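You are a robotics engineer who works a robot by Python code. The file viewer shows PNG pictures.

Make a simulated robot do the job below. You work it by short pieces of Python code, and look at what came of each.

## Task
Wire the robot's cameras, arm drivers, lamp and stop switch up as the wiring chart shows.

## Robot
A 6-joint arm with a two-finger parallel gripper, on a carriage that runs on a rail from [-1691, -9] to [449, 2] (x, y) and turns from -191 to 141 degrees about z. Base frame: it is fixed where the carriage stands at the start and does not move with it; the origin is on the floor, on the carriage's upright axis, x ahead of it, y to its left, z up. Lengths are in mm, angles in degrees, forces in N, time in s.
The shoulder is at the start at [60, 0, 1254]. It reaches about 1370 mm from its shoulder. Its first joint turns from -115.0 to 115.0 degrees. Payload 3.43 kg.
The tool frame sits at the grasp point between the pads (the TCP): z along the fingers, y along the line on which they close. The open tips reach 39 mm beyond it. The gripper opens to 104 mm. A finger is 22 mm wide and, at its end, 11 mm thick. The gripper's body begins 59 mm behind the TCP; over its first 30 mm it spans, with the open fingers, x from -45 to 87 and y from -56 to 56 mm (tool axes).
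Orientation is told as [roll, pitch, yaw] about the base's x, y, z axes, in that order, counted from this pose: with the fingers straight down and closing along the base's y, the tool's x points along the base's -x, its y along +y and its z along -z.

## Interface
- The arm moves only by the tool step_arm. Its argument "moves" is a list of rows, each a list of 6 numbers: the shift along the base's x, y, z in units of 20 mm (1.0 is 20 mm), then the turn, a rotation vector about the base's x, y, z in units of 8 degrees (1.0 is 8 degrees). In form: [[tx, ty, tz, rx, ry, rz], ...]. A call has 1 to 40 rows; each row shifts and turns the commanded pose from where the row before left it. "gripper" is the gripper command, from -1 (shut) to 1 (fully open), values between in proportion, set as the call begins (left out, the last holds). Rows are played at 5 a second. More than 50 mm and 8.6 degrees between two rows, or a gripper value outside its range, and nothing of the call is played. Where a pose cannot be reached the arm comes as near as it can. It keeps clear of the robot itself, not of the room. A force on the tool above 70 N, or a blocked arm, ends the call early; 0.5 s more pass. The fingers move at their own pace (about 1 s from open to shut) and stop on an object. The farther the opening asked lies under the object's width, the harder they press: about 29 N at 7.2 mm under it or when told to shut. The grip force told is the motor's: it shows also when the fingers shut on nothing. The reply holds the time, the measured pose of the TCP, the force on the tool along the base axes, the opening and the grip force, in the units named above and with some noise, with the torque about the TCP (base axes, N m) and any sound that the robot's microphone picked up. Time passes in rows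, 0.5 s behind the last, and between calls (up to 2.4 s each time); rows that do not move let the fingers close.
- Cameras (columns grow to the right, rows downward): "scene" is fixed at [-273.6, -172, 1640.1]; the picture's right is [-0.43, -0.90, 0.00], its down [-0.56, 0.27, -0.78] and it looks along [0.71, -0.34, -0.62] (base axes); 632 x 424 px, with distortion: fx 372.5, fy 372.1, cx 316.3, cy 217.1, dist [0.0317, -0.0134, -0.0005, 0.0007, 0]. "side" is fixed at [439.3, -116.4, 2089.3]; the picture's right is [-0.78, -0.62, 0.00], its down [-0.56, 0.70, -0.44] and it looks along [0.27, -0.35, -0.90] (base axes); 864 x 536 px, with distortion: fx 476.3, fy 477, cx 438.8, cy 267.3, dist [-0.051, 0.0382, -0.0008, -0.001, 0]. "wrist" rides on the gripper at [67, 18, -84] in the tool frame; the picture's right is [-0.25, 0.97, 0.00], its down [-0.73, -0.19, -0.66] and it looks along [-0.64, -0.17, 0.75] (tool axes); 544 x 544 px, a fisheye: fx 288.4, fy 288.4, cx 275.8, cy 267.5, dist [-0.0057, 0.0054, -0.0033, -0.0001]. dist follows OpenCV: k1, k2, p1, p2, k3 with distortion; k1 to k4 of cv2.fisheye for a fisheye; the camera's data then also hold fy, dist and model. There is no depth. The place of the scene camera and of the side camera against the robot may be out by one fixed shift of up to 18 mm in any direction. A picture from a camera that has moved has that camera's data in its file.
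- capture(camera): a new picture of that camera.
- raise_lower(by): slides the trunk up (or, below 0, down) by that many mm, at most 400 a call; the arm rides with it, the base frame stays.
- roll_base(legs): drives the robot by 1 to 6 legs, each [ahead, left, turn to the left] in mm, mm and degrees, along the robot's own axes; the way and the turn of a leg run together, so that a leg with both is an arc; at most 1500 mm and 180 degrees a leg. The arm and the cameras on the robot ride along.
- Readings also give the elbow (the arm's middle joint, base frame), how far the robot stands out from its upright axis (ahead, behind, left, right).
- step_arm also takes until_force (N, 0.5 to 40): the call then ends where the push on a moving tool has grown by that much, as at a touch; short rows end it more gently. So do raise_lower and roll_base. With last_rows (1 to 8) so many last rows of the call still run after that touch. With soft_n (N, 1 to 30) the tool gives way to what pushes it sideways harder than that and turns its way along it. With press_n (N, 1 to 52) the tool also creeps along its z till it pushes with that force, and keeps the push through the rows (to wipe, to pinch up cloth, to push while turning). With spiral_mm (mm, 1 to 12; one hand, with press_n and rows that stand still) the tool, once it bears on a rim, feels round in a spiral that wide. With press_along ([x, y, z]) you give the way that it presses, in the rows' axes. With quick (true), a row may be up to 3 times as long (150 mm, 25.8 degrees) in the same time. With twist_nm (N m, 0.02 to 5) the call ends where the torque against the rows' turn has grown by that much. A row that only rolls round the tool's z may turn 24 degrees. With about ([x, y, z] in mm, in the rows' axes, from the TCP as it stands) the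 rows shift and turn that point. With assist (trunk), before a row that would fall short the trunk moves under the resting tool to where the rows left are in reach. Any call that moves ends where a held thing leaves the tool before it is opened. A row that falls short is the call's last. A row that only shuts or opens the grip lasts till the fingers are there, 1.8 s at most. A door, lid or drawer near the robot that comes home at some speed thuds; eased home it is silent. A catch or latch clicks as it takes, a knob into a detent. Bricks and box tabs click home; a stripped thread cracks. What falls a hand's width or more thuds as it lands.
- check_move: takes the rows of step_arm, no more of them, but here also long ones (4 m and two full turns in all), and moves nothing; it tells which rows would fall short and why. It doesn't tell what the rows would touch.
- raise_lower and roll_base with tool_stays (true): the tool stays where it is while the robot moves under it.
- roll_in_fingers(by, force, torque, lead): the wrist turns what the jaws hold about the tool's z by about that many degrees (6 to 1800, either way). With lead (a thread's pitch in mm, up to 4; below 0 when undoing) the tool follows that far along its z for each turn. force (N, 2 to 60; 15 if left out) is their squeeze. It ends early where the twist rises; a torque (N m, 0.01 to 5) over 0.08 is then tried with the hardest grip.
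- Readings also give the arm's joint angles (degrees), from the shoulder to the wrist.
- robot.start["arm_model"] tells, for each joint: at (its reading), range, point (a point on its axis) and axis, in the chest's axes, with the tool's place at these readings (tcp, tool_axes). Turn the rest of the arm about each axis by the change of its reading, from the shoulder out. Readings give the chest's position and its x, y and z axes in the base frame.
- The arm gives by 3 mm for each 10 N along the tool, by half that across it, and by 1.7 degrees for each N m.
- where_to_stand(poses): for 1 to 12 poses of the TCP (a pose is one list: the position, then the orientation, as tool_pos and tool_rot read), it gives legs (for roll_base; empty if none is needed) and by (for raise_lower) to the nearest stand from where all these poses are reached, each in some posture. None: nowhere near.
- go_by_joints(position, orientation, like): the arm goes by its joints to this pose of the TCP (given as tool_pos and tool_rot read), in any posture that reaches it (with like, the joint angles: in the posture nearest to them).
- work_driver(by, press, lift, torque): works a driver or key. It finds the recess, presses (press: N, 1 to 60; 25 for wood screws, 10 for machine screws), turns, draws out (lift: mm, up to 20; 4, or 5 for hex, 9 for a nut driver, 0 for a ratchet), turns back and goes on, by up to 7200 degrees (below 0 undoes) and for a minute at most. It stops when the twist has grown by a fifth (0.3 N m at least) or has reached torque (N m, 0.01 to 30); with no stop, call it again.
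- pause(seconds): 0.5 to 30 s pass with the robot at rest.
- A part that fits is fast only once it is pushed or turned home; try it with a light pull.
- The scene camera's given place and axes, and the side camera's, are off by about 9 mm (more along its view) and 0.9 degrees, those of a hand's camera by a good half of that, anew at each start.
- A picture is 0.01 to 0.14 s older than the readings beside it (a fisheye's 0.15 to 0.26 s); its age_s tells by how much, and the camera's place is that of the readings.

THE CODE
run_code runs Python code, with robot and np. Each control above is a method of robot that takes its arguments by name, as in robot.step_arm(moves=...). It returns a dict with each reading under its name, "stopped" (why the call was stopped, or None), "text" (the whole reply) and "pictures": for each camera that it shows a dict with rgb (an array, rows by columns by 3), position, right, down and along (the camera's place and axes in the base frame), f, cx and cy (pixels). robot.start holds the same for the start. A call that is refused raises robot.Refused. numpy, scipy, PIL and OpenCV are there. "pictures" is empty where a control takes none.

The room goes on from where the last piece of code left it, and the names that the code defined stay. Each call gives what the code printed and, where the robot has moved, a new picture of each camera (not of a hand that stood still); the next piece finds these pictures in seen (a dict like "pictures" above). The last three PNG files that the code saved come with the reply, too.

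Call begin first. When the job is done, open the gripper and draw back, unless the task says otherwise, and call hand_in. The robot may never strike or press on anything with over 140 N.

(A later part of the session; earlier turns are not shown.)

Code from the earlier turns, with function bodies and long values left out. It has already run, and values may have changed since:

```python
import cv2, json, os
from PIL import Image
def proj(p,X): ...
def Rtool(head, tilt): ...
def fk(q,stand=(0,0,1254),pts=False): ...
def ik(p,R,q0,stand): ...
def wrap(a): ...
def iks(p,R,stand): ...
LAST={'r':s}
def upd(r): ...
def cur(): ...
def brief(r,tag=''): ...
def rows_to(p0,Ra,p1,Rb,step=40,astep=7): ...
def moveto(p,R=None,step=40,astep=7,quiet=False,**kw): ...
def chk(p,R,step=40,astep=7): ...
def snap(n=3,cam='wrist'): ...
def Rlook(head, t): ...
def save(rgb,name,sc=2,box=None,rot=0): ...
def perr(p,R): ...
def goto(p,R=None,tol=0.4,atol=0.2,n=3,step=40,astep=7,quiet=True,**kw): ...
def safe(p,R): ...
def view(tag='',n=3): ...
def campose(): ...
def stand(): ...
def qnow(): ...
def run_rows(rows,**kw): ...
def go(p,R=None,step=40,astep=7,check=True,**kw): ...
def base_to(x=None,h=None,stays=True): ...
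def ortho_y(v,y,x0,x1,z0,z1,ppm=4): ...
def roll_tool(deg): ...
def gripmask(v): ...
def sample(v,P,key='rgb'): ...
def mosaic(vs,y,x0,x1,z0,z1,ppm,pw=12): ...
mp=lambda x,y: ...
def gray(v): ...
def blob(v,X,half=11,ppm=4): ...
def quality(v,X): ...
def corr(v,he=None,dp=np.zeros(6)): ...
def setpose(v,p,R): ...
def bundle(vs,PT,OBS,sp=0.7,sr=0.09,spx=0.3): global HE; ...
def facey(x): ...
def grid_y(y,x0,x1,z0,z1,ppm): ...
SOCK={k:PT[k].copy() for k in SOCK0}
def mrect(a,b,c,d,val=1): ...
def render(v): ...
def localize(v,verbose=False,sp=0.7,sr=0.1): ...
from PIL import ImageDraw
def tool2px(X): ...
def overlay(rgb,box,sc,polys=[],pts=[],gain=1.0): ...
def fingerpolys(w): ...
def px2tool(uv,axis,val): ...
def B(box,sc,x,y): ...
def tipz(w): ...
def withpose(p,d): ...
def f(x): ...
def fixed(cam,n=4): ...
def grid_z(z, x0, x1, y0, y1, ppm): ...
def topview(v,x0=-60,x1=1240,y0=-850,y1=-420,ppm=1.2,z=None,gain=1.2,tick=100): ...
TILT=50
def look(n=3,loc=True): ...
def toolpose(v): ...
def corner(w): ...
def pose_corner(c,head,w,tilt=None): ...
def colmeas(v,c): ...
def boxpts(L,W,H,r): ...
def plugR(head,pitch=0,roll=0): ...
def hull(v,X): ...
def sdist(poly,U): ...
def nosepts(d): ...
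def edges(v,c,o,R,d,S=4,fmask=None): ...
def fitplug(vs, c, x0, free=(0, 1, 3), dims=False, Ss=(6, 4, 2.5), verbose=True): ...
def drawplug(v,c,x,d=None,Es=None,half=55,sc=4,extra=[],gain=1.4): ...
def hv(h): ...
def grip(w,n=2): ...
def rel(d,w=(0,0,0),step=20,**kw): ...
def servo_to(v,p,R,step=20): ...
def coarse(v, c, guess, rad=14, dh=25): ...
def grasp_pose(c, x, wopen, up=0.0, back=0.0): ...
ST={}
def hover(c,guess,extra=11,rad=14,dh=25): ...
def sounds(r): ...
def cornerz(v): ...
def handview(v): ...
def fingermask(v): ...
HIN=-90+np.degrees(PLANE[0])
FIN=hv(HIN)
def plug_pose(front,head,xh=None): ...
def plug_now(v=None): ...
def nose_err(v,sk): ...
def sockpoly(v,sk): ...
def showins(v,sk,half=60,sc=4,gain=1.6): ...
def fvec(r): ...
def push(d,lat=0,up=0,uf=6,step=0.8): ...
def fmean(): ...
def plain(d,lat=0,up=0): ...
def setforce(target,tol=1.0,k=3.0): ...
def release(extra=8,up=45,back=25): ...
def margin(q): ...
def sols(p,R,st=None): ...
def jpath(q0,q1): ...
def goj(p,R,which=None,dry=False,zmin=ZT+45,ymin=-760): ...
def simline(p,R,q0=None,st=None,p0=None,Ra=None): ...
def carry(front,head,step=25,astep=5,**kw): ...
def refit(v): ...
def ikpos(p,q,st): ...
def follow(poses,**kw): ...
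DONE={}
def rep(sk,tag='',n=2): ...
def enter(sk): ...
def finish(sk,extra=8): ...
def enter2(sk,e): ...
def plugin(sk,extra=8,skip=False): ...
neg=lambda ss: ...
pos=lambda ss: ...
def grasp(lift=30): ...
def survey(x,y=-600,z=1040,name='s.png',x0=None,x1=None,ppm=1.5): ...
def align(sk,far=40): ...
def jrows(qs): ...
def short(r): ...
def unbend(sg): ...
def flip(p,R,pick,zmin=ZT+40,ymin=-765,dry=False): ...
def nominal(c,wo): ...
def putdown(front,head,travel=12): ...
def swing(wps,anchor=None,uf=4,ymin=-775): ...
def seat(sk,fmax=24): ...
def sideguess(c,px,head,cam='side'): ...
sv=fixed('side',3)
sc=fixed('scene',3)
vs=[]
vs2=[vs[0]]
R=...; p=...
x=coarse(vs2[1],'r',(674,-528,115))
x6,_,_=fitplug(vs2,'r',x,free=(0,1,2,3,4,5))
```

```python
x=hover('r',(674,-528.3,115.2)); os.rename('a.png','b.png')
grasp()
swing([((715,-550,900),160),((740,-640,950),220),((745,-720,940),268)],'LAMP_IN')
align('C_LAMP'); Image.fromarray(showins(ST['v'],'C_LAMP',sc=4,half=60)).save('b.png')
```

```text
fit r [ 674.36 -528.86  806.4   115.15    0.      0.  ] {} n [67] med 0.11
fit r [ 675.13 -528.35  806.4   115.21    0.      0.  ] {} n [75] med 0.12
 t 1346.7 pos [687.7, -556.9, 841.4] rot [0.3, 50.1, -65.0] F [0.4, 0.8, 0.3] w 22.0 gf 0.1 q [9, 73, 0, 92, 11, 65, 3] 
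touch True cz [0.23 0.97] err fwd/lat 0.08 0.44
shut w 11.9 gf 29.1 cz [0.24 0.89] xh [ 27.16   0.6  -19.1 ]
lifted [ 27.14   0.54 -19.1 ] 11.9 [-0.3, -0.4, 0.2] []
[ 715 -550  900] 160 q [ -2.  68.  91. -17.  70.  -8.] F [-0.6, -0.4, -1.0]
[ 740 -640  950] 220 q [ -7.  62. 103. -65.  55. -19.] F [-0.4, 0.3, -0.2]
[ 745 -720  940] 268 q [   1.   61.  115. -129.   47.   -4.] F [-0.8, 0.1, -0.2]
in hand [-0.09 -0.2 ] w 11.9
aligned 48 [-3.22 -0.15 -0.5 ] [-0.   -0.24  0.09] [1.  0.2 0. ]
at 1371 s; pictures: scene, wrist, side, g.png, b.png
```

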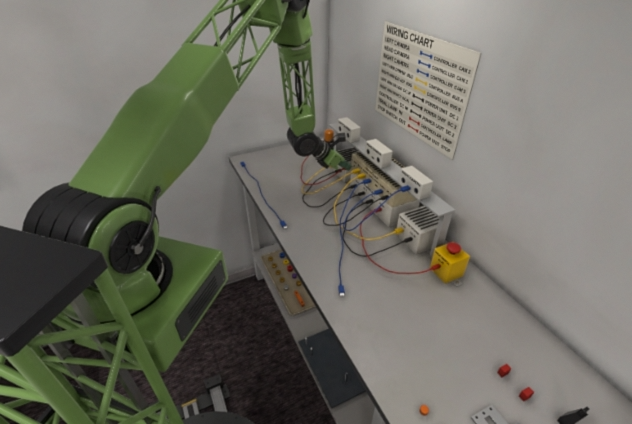

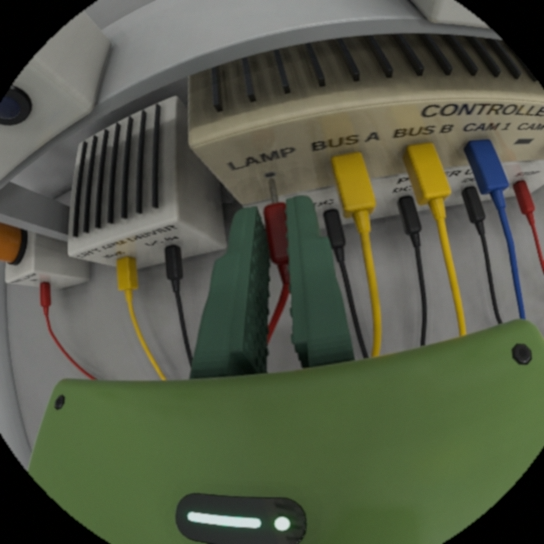

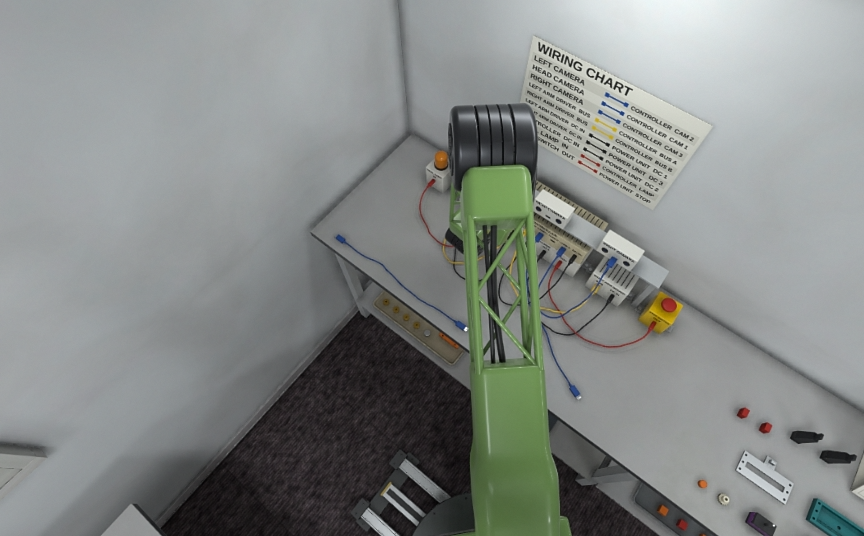

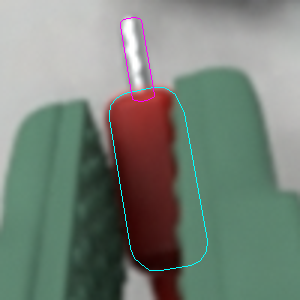

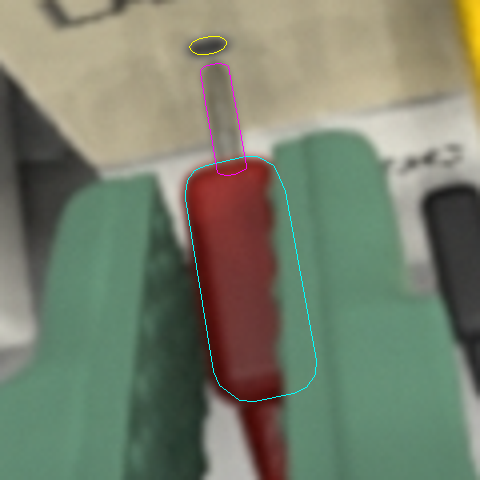

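```python
plugin('C_LAMP'); os.rename('a.png','c.png')
go([745,-660,1000])
p,R=pose_corner((720,-490,930),190,26); go(p,R); brief(LAST['r'])
x=hover('b',(656,-485,181))
grasp()
```

```text
near e [-1.63  0.94  0.12] F [-0.  -1.2  0. ] n 45 
near e [-1.04 -0.08 -0.18] F [0.2 0.2 0.6] n 47 
enter e [ 2.46 -0.01 -0.49] F [-1.4  1.6 -0.2] n 43 
seat e [ 5.12 -0.04 -0.48] F [-1.5  2.6 -0.8] n 40 
seat e [ 7.14 -0.09 -0.52] F [-4.3  3.4 -0.8] n 40 
seat e [ 8.89 -0.09 -0.58] F [-9.1  1.8 -0.5] n 41 
seat e [12.37 -0.08 -0.57] F [-8.1 -0.7  0. ] n 35  heard: snap
seat e [13.3  -0.1  -0.63] F [-9.3 -1.1 -2.6] n 31 
seat e [13.31 -0.09 -0.64] F [-13.   -3.1   0.1] n 34 
body gap -0.31 ['heard: snap']
pull e [13.22 -0.08 -0.45] F [ 3.6 -1.6 -0.2] n 35 
open 19.7 [-0.6 -0.4  0.4] []
[-0.1 -0.4  0.5] []
C_LAMP left with gap 0.64 lat 0.16 head -0.1
 t 1402.2 pos [729.6, -486.8, 954.4] rot [-0.2, 49.9, 10.1] F [0.7, 0.0, -0.7] w 19.9 gf 0.0 q [-10, 62, 0, 106, -38, 59, -9] 
fit b [ 654.65 -484.99  805.6   180.75    0.      0.  ] {} n [72] med 0.13
fit b [ 654.65 -484.11  805.6   180.89    0.      0.  ] {} n [93] med 0.27
 t 1405.3 pos [688.4, -483.9, 840.0] rot [0.0, 50.0, 0.6] F [-0.6, -0.1, -0.6] w 25.5 gf 0.1 q [-7, 71, 0, 104, -35, 54, -3] 
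touch True cz [-0.32 -1.35] err fwd/lat -0.42 -0.51
shut w 16.0 gf 29.1 cz [-0.37 -1.28] xh [ 27.93   0.38 -20.08]
lifted [ 27.94   0.33 -20.08] 16.0 [0.9, -0.1, 0.9] []
at 1412 s; pictures: scene, wrist, side, c.png, a.png, g.png
```

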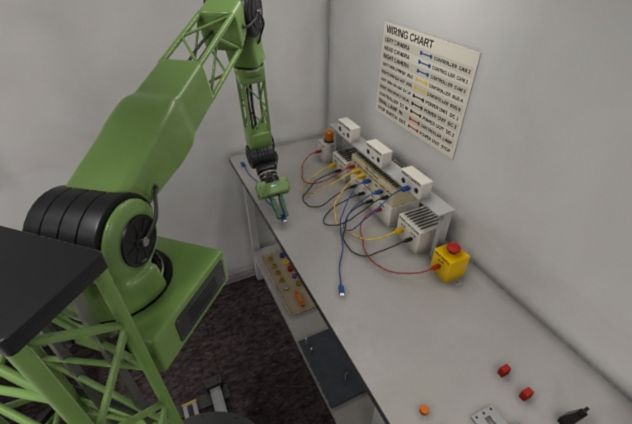

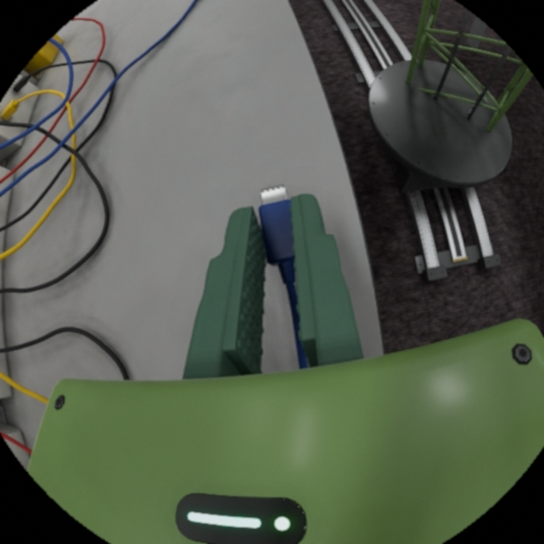

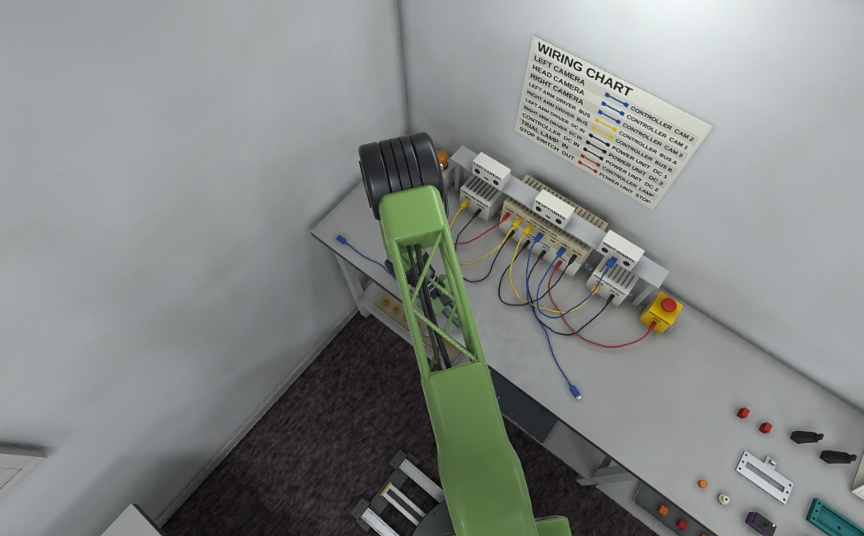

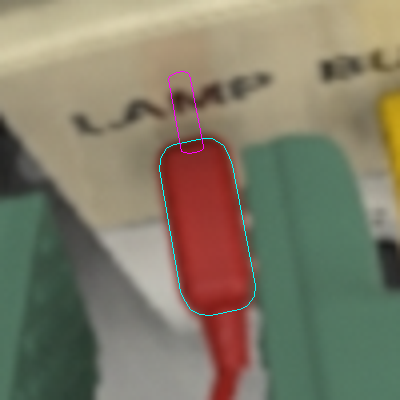

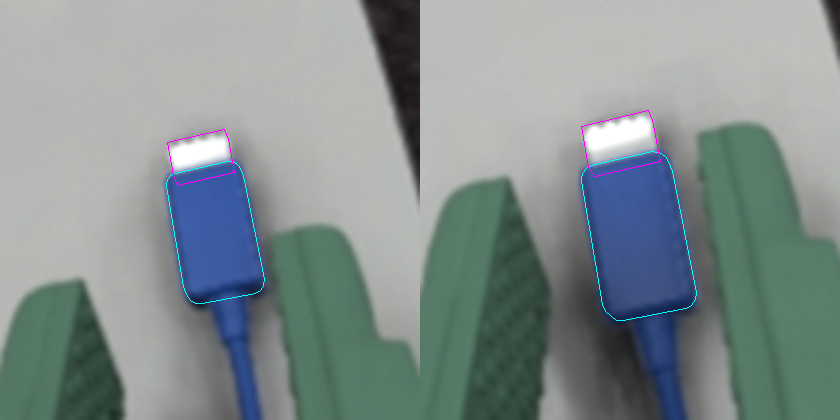

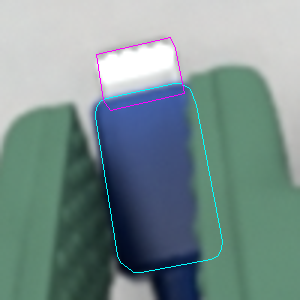

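```python
ST['xh'][2]-=0.2
swing([((630,-520,920),195),((610,-620,975),235),((598,-720,955),268)])
align('CAM2'); Image.fromarray(showins(ST['v'],'CAM2',sc=3,half=80)).save('b.png')
plugin('CAM2',extra=7)
```

```text
[ 630 -520  920] 195 q [ -6.  62. 114. -49.  52.  -4.] F [-0.3, 0.0, 0.2]
[ 610 -620  975] 235 q [ -1.  57. 125. -99.  50.   3.] F [-1.2, -0.1, -0.4]
[ 598 -720  955] 268 q [  10.   58.  128. -144.   56.    5.] F [-0.7, -0.6, -0.5]
in hand [-0.05  0.05] w 16.0
aligned 52 [-4.59  0.08  0.12] [ 0.06  0.16 -0.16] [-0.6 -0.5  0.5]
near e [-1.14 -0.32 -0.07] F [ 0.1  0.2 -0.4] n 49 
enter e [ 1.26  0.08 -0.09] F [-0.4  0.4  0.6] n 51 stop
seat e [ 2.64  0.2  -0.09] F [-6.5  0.3 -0.2] n 48 
seat e [ 3.64  0.19 -0.1 ] F [-10.3  -0.4   1.6] n 49 
seat e [ 4.08  0.22 -0.11] F [-11.7  -1.8   2.1] n 44 
seat e [ 7.97  0.21 -0.15] F [-8.7 -1.   0.7] n 44  heard: snap
seat e [ 8.13  0.18 -0.17] F [-15.1  -0.2  -0.9] n 39 
body gap -0.13 ['heard: snap']
pull e [ 8.08  0.16 -0.05] F [2.4 0.6 0.1] n 44 
open 22.8 [ 0.5  0.3 -0.4] []
[-0.8 -0.4  0.1] []
CAM2 left with gap 0.14 lat 0.36 head -0.0
at 1459 s; pictures: scene, wrist, side, b.png, a.png
```

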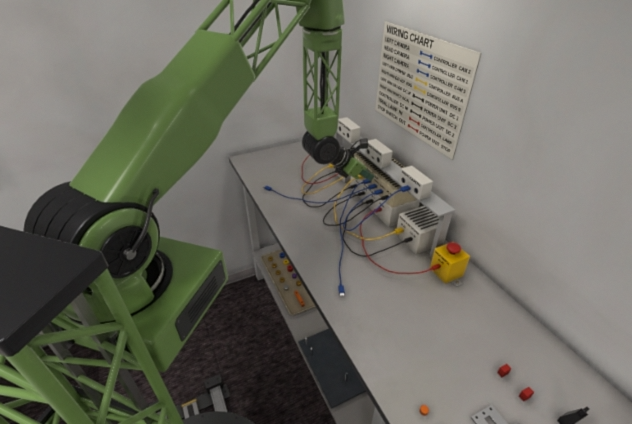

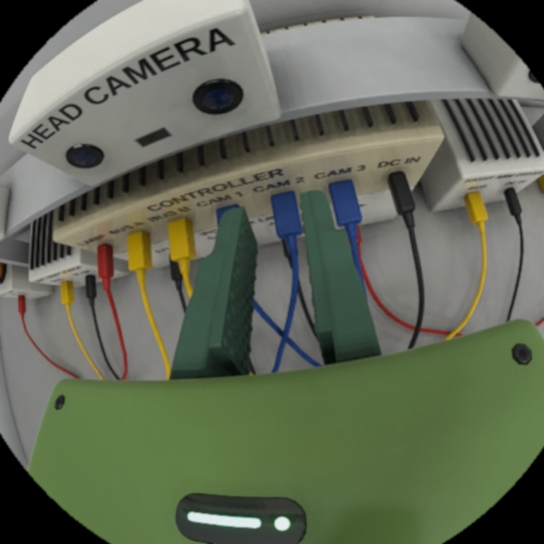

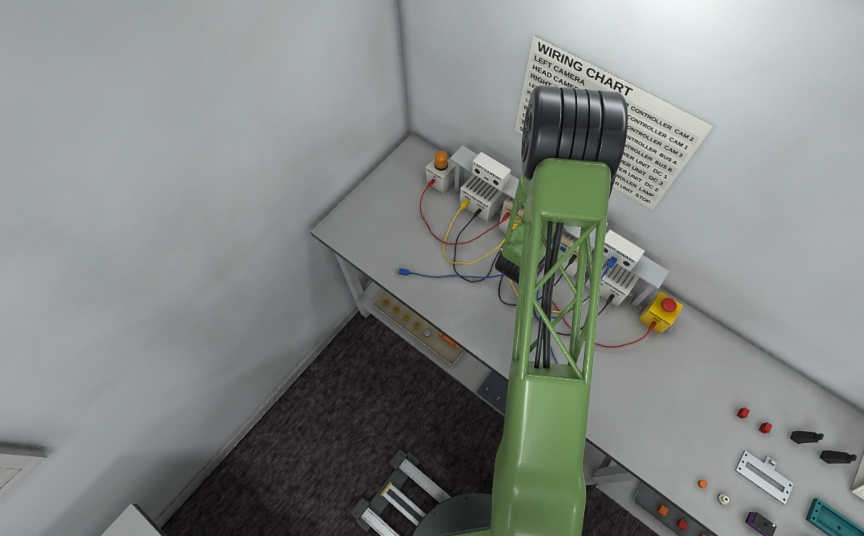

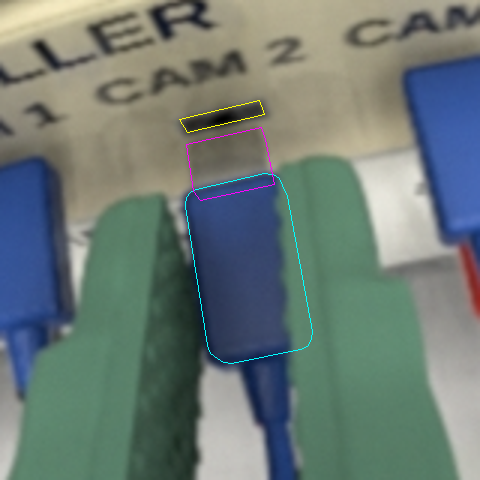

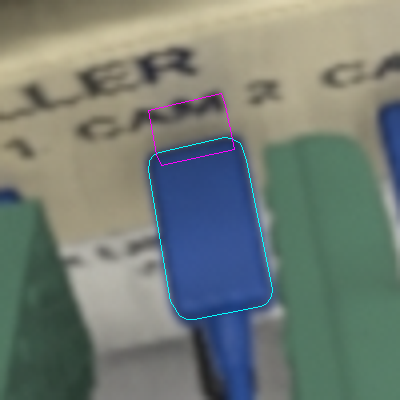

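```python
g=sideguess('b',(403,272),25)
go([610,-680,1020]); go([800,-570,1030])
for nm,(p,R) in {'pick':pose_corner((g[0]-17,g[1]-8,802),g[2],26),'LCAM':plug_pose(SOCK['LCAM'],HIN)}.items(): print(nm,[np.round(q) for q in sols(p,R)])
p,R=pose_corner(np.r_[np.array(g[:2])-hv(g[2])[:2]*50,980],g[2],26); flip(p,R,pick=pos)
x=hover('b',g); os.rename('a.png','b.png')
grasp()
```

```text
guess [ 912.87 -506.61   28.  ]
pick [array([  5.,  72., 105., 101.,  49.,   4.])]
LCAM [array([   1.,   58.,  101., -117.,   38.,  -25.]), array([  1.,  58., 101.,  63., -38., 155.])]
flip [ -10.   54.  122. -121.   48.   -4.] -> [  7.  58. 112.  92.  49.  14.] min z 980.0 min y -657.0
 t 1472.7 pos [859.2, -536.9, 1004.9] rot [0.0, 49.9, -152.4] F [0.2, 0.5, -0.2] w 22.8 gf 0.0 q [7, 58, 0, 112, 92, 49, 14] 
fit b [ 912.41 -507.18  805.6    27.89    0.      0.  ] {} n [71] med 0.08
fit b [ 912.49 -506.76  805.6    28.31    0.      0.  ] {} n [91] med 0.12
 t 1475.9 pos [882.8, -523.0, 841.9] rot [-0.3, 50.0, -152.4] F [0.4, 0.3, -0.4] w 25.7 gf 0.0 q [5, 71, 0, 105, 100, 49, 5] 
touch True cz [ 0.2  -0.42] err fwd/lat 0.01 0.32
shut w 16.5 gf 28.7 cz [ 0.14 -0.48] xh [ 27.92   1.03 -20.24]
lifted [ 27.88   0.98 -20.24] 16.5 [-0.1, 0.6, 0.2] []
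at 1484 s; pictures: scene, wrist, side, b.png, g.png
```

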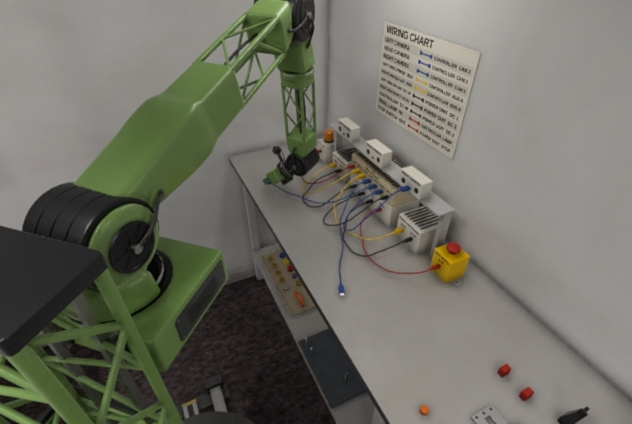

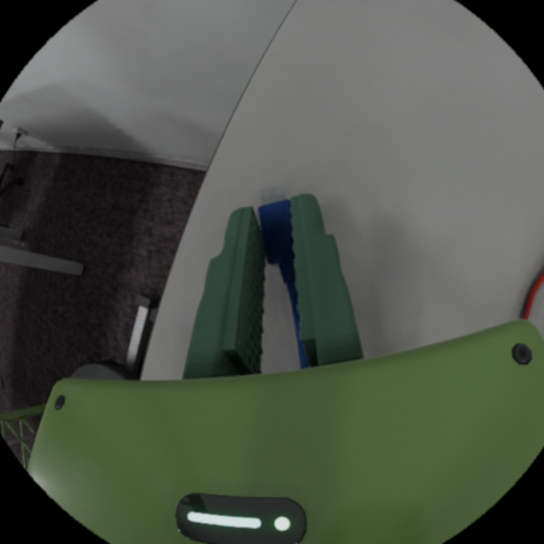

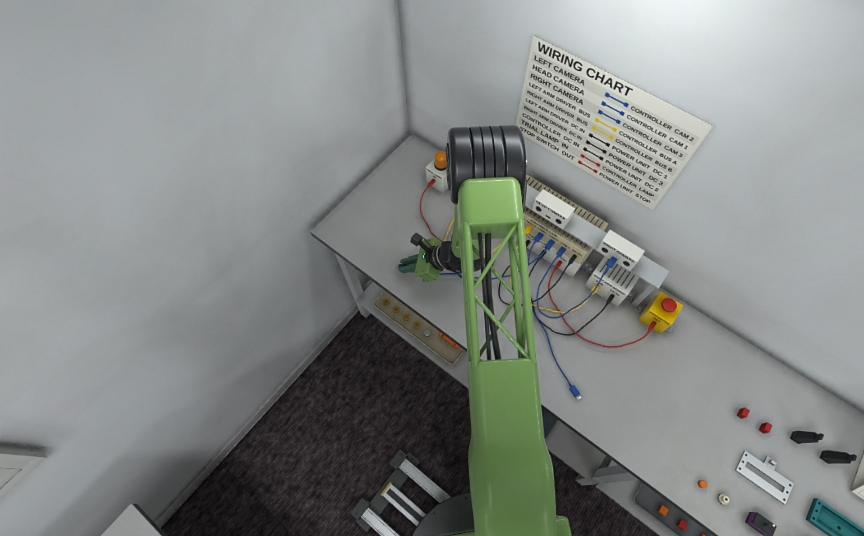

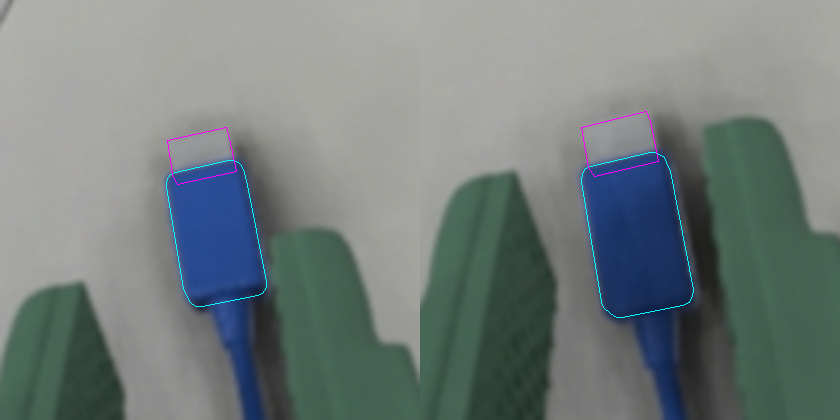

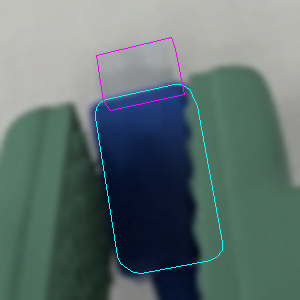

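```python
swing([((890,-570,950),15),((870,-620,1010),5)],'CAM2')
p,R=plug_pose((840,-715,1025),-88); flip(p,R,pick=neg)
carry(SOCK['LCAM']-FIN*30+[0,0,2],HIN); v=look(5); h=handview(v); print(v['w'],v['nloc'])
for fr in ((0,1),(0,1,3)): xx,_,_=fitplug([h],'b',ST['xh'],free=fr,Ss=(3,2))
Image.fromarray(drawplug(h,'b',ST['xh'],half=50,sc=7,gain=1.6)).save('g.png')
```

```text
[ 890 -570  950] 15 q [  8.  60. 111. 107.  48.  10.] F [0.4, 0.2, -0.1]
[ 870 -620 1010] 5 q [ 11.  55. 112. 110.  44.  16.] F [0.1, 0.6, 0.0]
flip [ 11.  55. 112. 110.  44.  16.] -> [ -4.  55. 110.  61. -41. 162.] min z 1008.0 min y -744.0
unbend t 1496.2 pos [803.1, -685.3, 1038.1] rot [12.5, 18.8, 141.4] F [-0.5, 0.2, 0.1] w 16.3 gf 29.2 q [4, 51, 0, 107, 95, -10, 77] 
 t 1499.1 pos [839.7, -685.2, 1046.5] rot [0.0, 50.3, 92.0] F [0.0, 0.3, -1.1] w 16.3 gf 28.1 q [-4, 55, 0, 110, 61, -41, 162] 
16.3 28
fit b [ 27.71   0.68 -20.24   0.     0.     0.  ] {} n [30] med 0.25
fit b [ 27.73   0.77 -20.24   1.56   0.     0.  ] {} n [29] med 0.12
at 1501 s; pictures: scene, wrist, side, g.png
```

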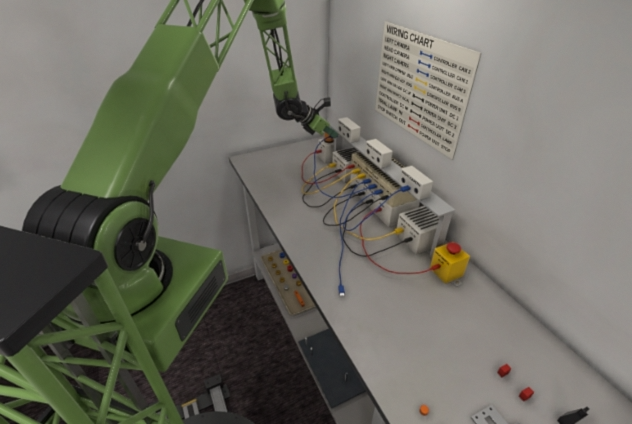

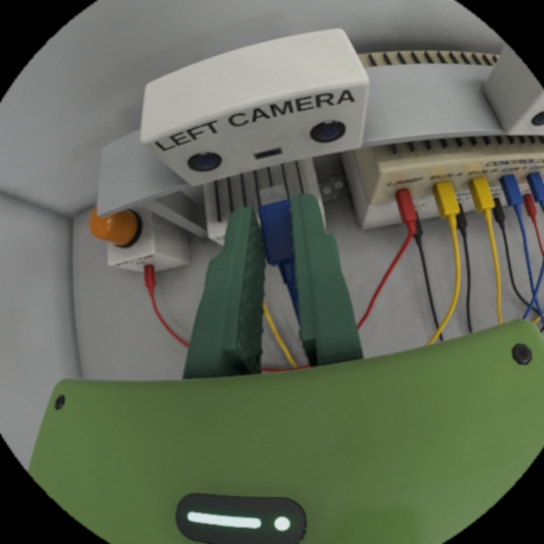

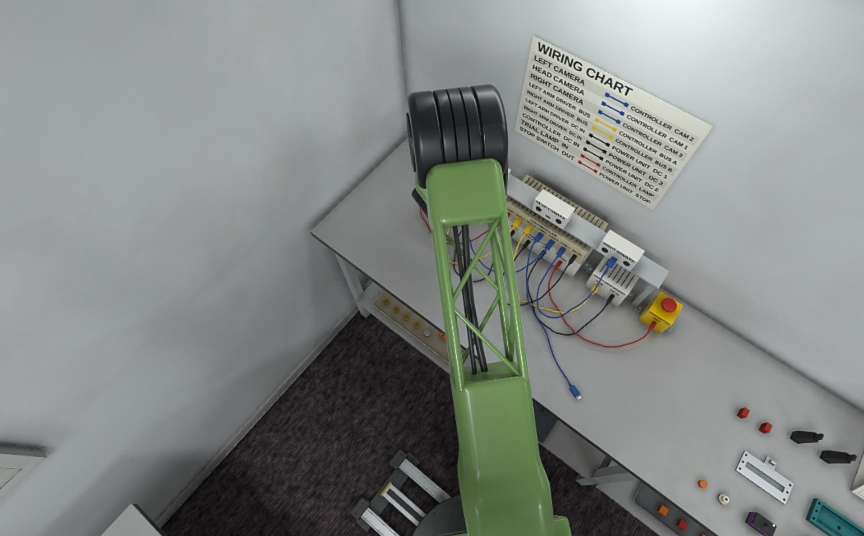

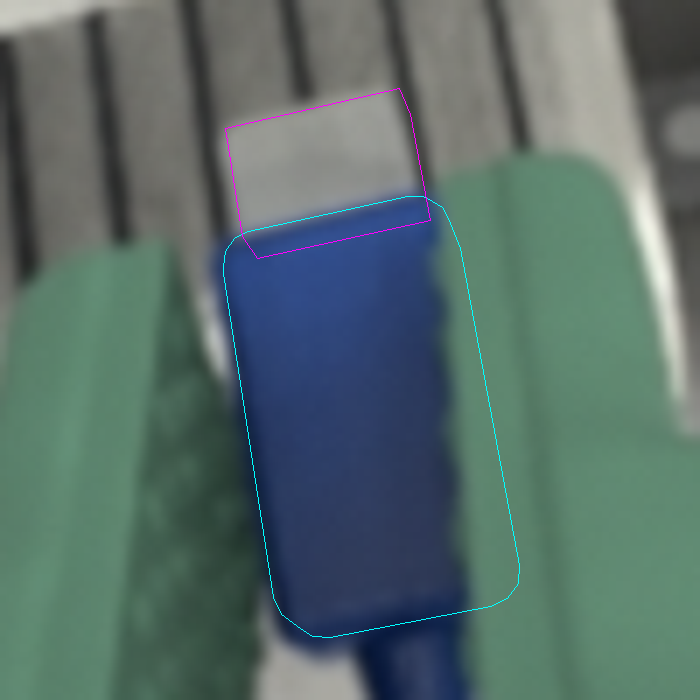

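```python
ST['xh'][:2]=[27.75,0.35]; ST['xh0'][:2]=[27.71,0.68]
align('LCAM',far=22); plugin('LCAM',extra=7)
go([840,-610,1100])
r=base_to(x=-120,h=-46,stays=False); brief(r); print(stand())
```

```text
in hand [-0.01  0.01] w 16.3
aligned 23 [-3.92  0.61  1.26] [-0.09 -0.11 -0.23] [ 0.3 -0.4 -1.2]
near e [-1.3   0.71  0.12] F [0.5 0.5 0.2] n 23 
near e [-0.72  0.39  0.26] F [-1.6  0.5 -3.4] n 21 
enter e [ 0.98 -0.26  0.11] F [-4.2  1.  -0.9] n 22 
enter2 e [ 1.19 -0.18  0.11] F [-3.4 -1.2 -0.8] n 21 
seat e [3.22 0.12 0.1 ] F [-8.2 -0.5 -1.9] n 21 
seat e [5.42 0.12 0.04] F [-9.3  0.4 -0.4] n 21 
seat e [6.51 0.16 0.05] F [-10.   -1.6  -1.6] n 19  heard: snap
seat e [7.86 0.29 0.03] F [-9.6 -0.5 -0.4] n 18 
seat e [8.06 0.3  0.07] F [-15.7  -3.1   1.1] n 21 
body gap -0.06 ['heard: snap']
pull e [8.02 0.3  0.06] F [ 3.8  1.9 -0.4] n 22 
open 22.9 [ 0.11  1.   -0.3 ] []
[ 0.9  -0.21 -0.3 ] []
LCAM left with gap 0.25 lat 0.36 head -0.2
 t 1537.7 pos [492.4, -641.9, 1099.6] rot [0.2, 50.1, 87.5] F [1.1, 0.6, 0.3] w 22.9 gf 0.0 q [-9, 49, 0, 115, 69, -43, 161] 
(-115.6, np.float64(-46.243867376105044), 1253.9)
at 1538 s; pictures: scene, wrist, side, a.png
```

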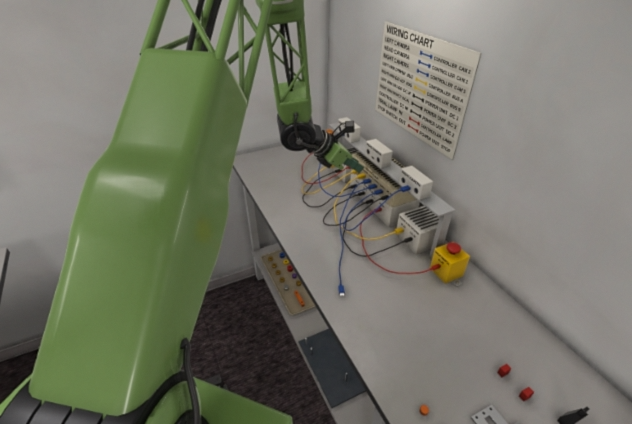

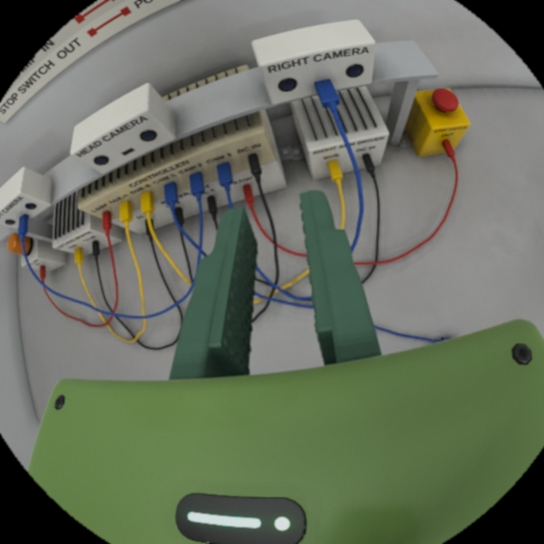

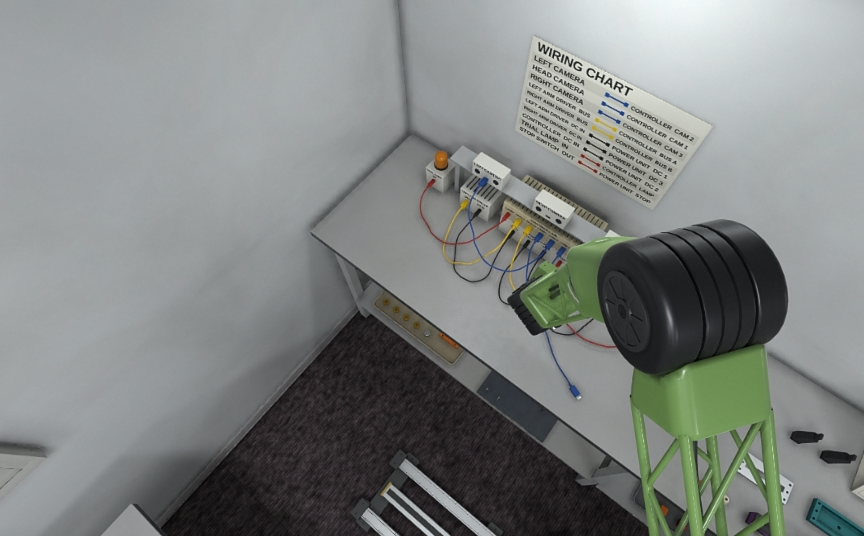

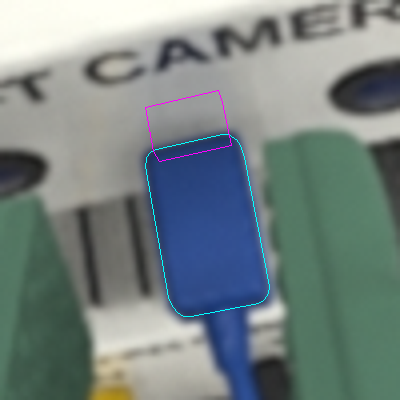

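```python
g=sideguess('b',(574,391),155)
go([470,-560,1090])
p,R=pose_corner(np.r_[np.array(g[:2])-hv(g[2])[:2]*30,1010],g[2]+10,26); flip(p,R,pick=pos)
x=hover('b',g); os.rename('a.png','b.png')
grasp()
```

```text
guess [ 307.39 -520.91  158.  ]
flip [-14.  48. 124.  67. -47. 170.] -> [ -4.  56. 106. -25.  66. -10.] min z 1010.0 min y -622.0
unbend t 1544.1 pos [413.2, -502.3, 1062.0] rot [-0.8, 6.8, -178.2] F [0.3, -0.6, -0.4] w 22.9 gf 0.0 q [-1, 44, 0, 124, 35, 10, 99] 
 t 1550.6 pos [346.5, -534.6, 1034.3] rot [-0.4, 50.3, -12.6] F [0.0, -0.1, -0.9] w 22.9 gf 0.0 q [-4, 57, 0, 106, -25, 66, -9] 
fit b [ 308.5  -520.76  805.6   158.03    0.      0.  ] {} n [76] med 0.06
fit b [ 308.61 -520.39  805.6   158.05    0.      0.  ] {} n [90] med 0.07
 t 1554.2 pos [335.2, -532.5, 841.5] rot [-0.1, 49.5, -22.0] F [0.3, 0.5, 0.0] w 25.3 gf 0.1 q [-2, 72, 0, 100, -20, 58, -4] 
touch True cz [ 0.35 -0.75] err fwd/lat -0.29 0.02
shut w 15.9 gf 28.7 cz [ 0.13 -0.16] xh [ 26.46   0.67 -20.28]
lifted [ 26.48   0.44 -20.28] 15.9 [0.4, 0.5, 0.4] []
at 1562 s; pictures: scene, wrist, side, b.png, g.png
```

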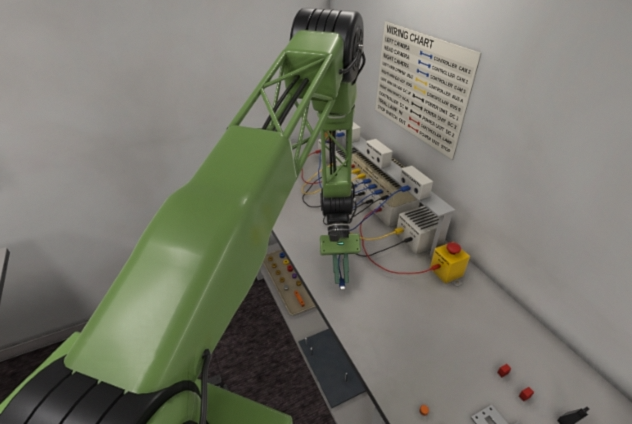

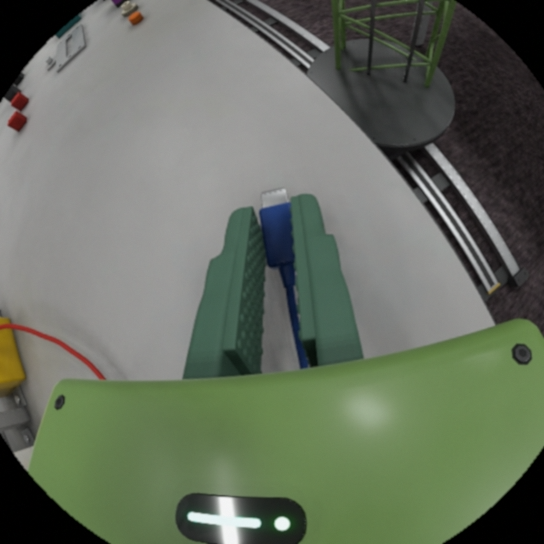

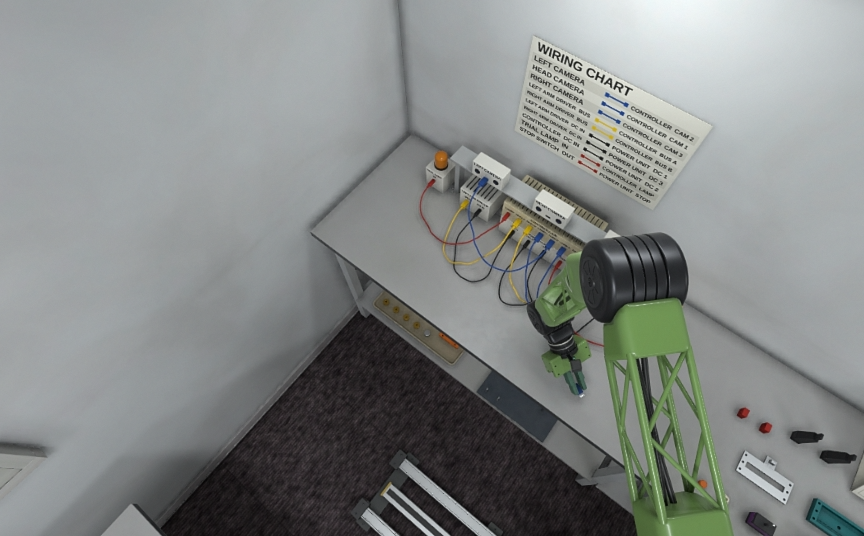

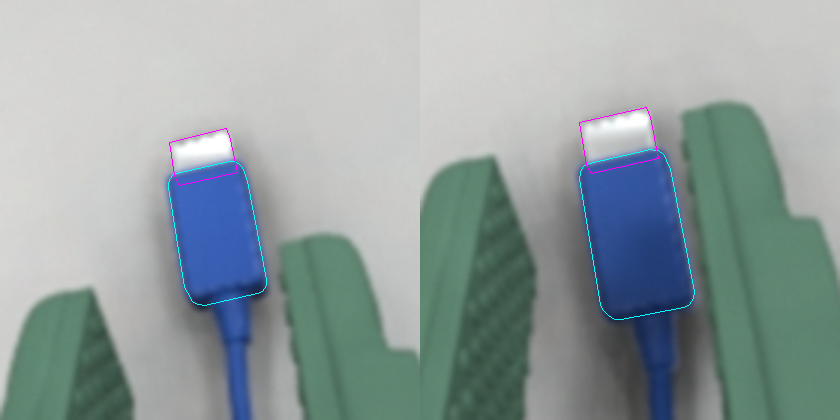

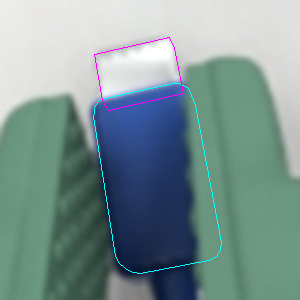

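```python
swing([((400,-530,950),175),((500,-570,1050),215),((600,-670,1050),255),((632,-720,1025),268)],'CAM1')
align('HCAM'); plugin('HCAM',extra=7)
print(DONE,len(DONE))
```

```text
[ 400 -530  950] 175 q [ -9.  63.  97. -26.  67. -11.] F [0.4, -0.5, -0.9]
[ 500 -570 1050] 215 q [-17.  56.  98. -50.  64. -26.] F [0.5, -0.4, 0.4]
[ 600 -670 1050] 255 q [-15.  56.  97. -83.  48. -35.] F [0.3, 0.2, -0.3]
[ 632 -720 1025] 268 q [-12.  59.  94. -96.  41. -36.] F [0.2, -0.8, -0.8]
in hand [-0.15  0.08] w 15.9
aligned 23 [-4.47  0.91  0.17] [ 0.18 -0.01 -0.18] [ 0.3 -0.1 -0.7]
near e [-2.14 -0.95 -0.03] F [0.8 0.3 0.6] n 22 
near e [-1.95 -0.47 -0.41] F [ 0.2  1.4 -1. ] n 20 
enter e [ 1.66 -0.21 -0.43] F [-3.9  2.  -2.5] n 19 
seat e [ 3.65  0.19 -0.39] F [-8.5 -1.6 -3.6] n 20 
seat e [ 5.99  0.28 -0.38] F [-9.3  0.1 -1. ] n 19 
seat e [ 6.83  0.32 -0.47] F [-9.9 -0.1  0. ] n 15  heard: snap
seat e [ 8.26  0.11 -0.5 ] F [-12.5  -0.2   1.4] n 17 
seat e [ 8.36  0.17 -0.51] F [-14.8   0.7   1.2] n 15 
body gap -0.36 ['heard: snap']
pull e [ 8.18  0.09 -0.37] F [3.1 1.3 2.9] n 15 
open 22.3 [-1.2  -0.19 -1.2 ] []
[-0.  -0.1  0.1] []
HCAM left with gap 0.61 lat 0.38 head -0.1
{'DC1': ('k', 0.36), 'LD_DC': ('k', 0.16), 'RD_BUS': ('y', 0.54), 'DC3': ('k', 0.19), 'PU_STOP': ('r', 0.42), 'DC2': ('k', 0.21), 'BUS_B': ('y', 0.77), 'RD_DC': ('k', 0.12), 'SW_OUT': ('r', 0.62), 'C_DC': ('k', 0.28), 'CAM3': ('b', 0.22), 'RCAM': ('b', 0.77), 'CAM1': ('b', 0.2), 'BUS_A': ('y', 0.68), 'LD_BUS': ('y', 0.81), 'LAMP_IN': ('r', 0.58), 'C_LAMP': ('r', 0.64), 'CAM2': ('b', 0.14), 'LCAM': ('b', 0.25), 'HCAM': ('b', 0.61)} 20
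at 1616 s; pictures: scene, wrist, side, a.png
```

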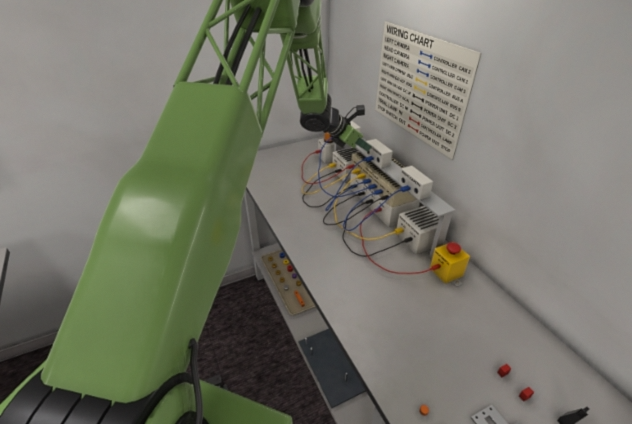

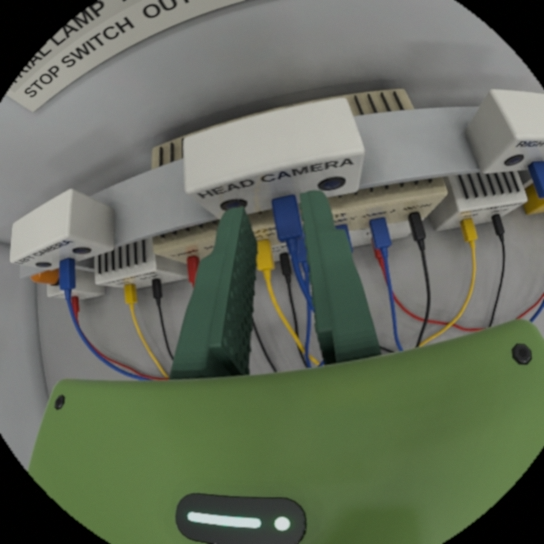

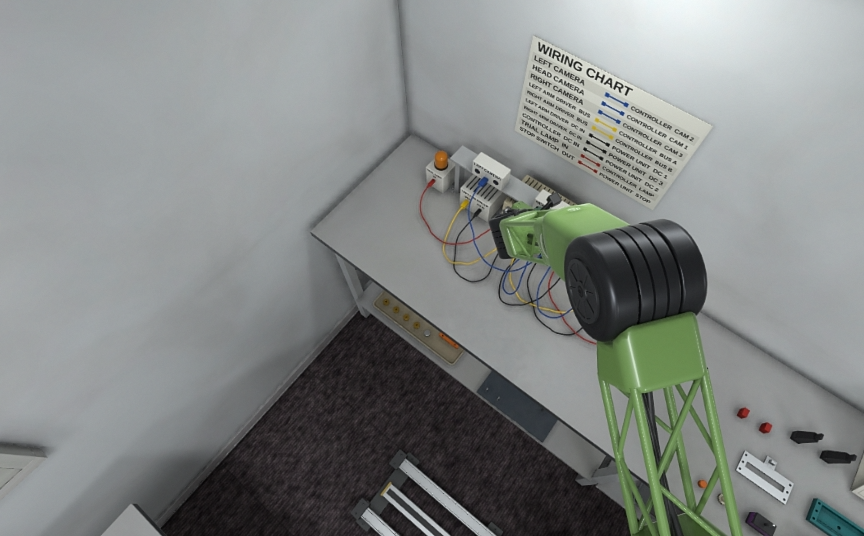

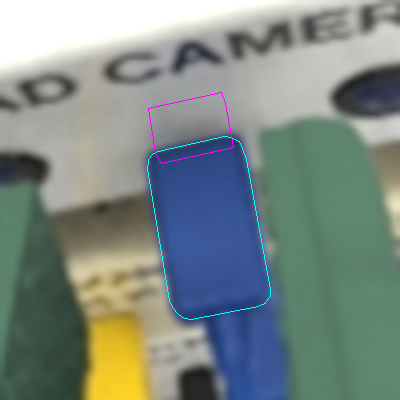

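```python
IV=[]
go([630,-690,1100],gripper=1.0)
for p in [(640,-690,1090),(560,-690,1080),(450,-700,1090),(300,-700,990)]:
    if p[0]==300: go([330,-690,1090])
    go(p,Rtool(-90,TILT)); IV.append(look(4))
go([330,-660,1110]); go([470,-650,1110])
r=base_to(x=200,h=-44,stays=False)
for p in [(720,-690,1090),(860,-700,1090),(990,-700,1000)]:
    if p[0]==990: go([990,-690,1090])
    go(p,Rtool(-90,TILT)); IV.append(look(4))
go([960,-620,1110])
print([v['nloc'] for v in IV])
tiles=[]
for sk,(c,g0) in DONE.items():
    S=SOCK[sk]; best=None
    for v in IV:
        u=proj(v,np.array([S,S-FIN*27])); 
        if v['nloc']<8 or u.min()<30 or u.max()>514 or not all(v['ok'][int(b),int(a)] for a,b in u): continue
        sc_=abs(v['position'][0]-S[0])*(1 if S[2]>900 or S[0]<500 or S[0]>800 else 0.3)+0.5*np.linalg.norm(v['position']-S)
        if best is None or sc_<best[0]: best=(sc_,v)
    v=best[1]; x,_,Es=fitplug([v],c,np.r_[S-FIN*0.4,HIN,0,0],free=(0,1),Ss=(3,2),verbose=False)
    print(sk,c,'gap',(-(x[:3]-S)@FIN).round(1),'was',g0,'n',len(Es[0]))
    im=Image.fromarray(drawplug(v,c,np.r_[S-FIN*0.4,HIN,0,0],half=32,sc=4,gain=1.3)); ImageDraw.Draw(im).text((3,3),sk,fill=(255,255,0)); tiles.append(np.array(im))
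Image.fromarray(np.vstack([np.hstack(tiles[i:i+5]) for i in range(0,20,5)])).save('a.png')
```

```text
[9, 17, 6, 4, 13, 7, 0]
DC1 k gap 0.9 was 0.36 n 25
LD_DC k gap 0.8 was 0.16 n 30
RD_BUS y gap 1.2 was 0.54 n 35
DC3 k gap 0.7 was 0.19 n 32
PU_STOP r gap 1.4 was 0.42 n 32
DC2 k gap 0.8 was 0.21 n 31
BUS_B y gap 1.2 was 0.77 n 47
RD_DC k gap 0.6 was 0.12 n 29
SW_OUT r gap 2.3 was 0.62 n 29
C_DC k gap 0.4 was 0.28 n 40
CAM3 b gap 0.5 was 0.22 n 45
RCAM b gap 0.5 was 0.77 n 55
CAM1 b gap 0.3 was 0.2 n 43
BUS_A y gap 1.0 was 0.68 n 48
LD_BUS y gap 1.6 was 0.81 n 29
LAMP_IN r gap 1.8 was 0.58 n 26
C_LAMP r gap 1.1 was 0.64 n 37
CAM2 b gap 0.4 was 0.14 n 45
LCAM b gap 0.6 was 0.25 n 49
HCAM b gap 0.6 was 0.61 n 57
at 1640 s; pictures: scene, wrist, side, a.png
```

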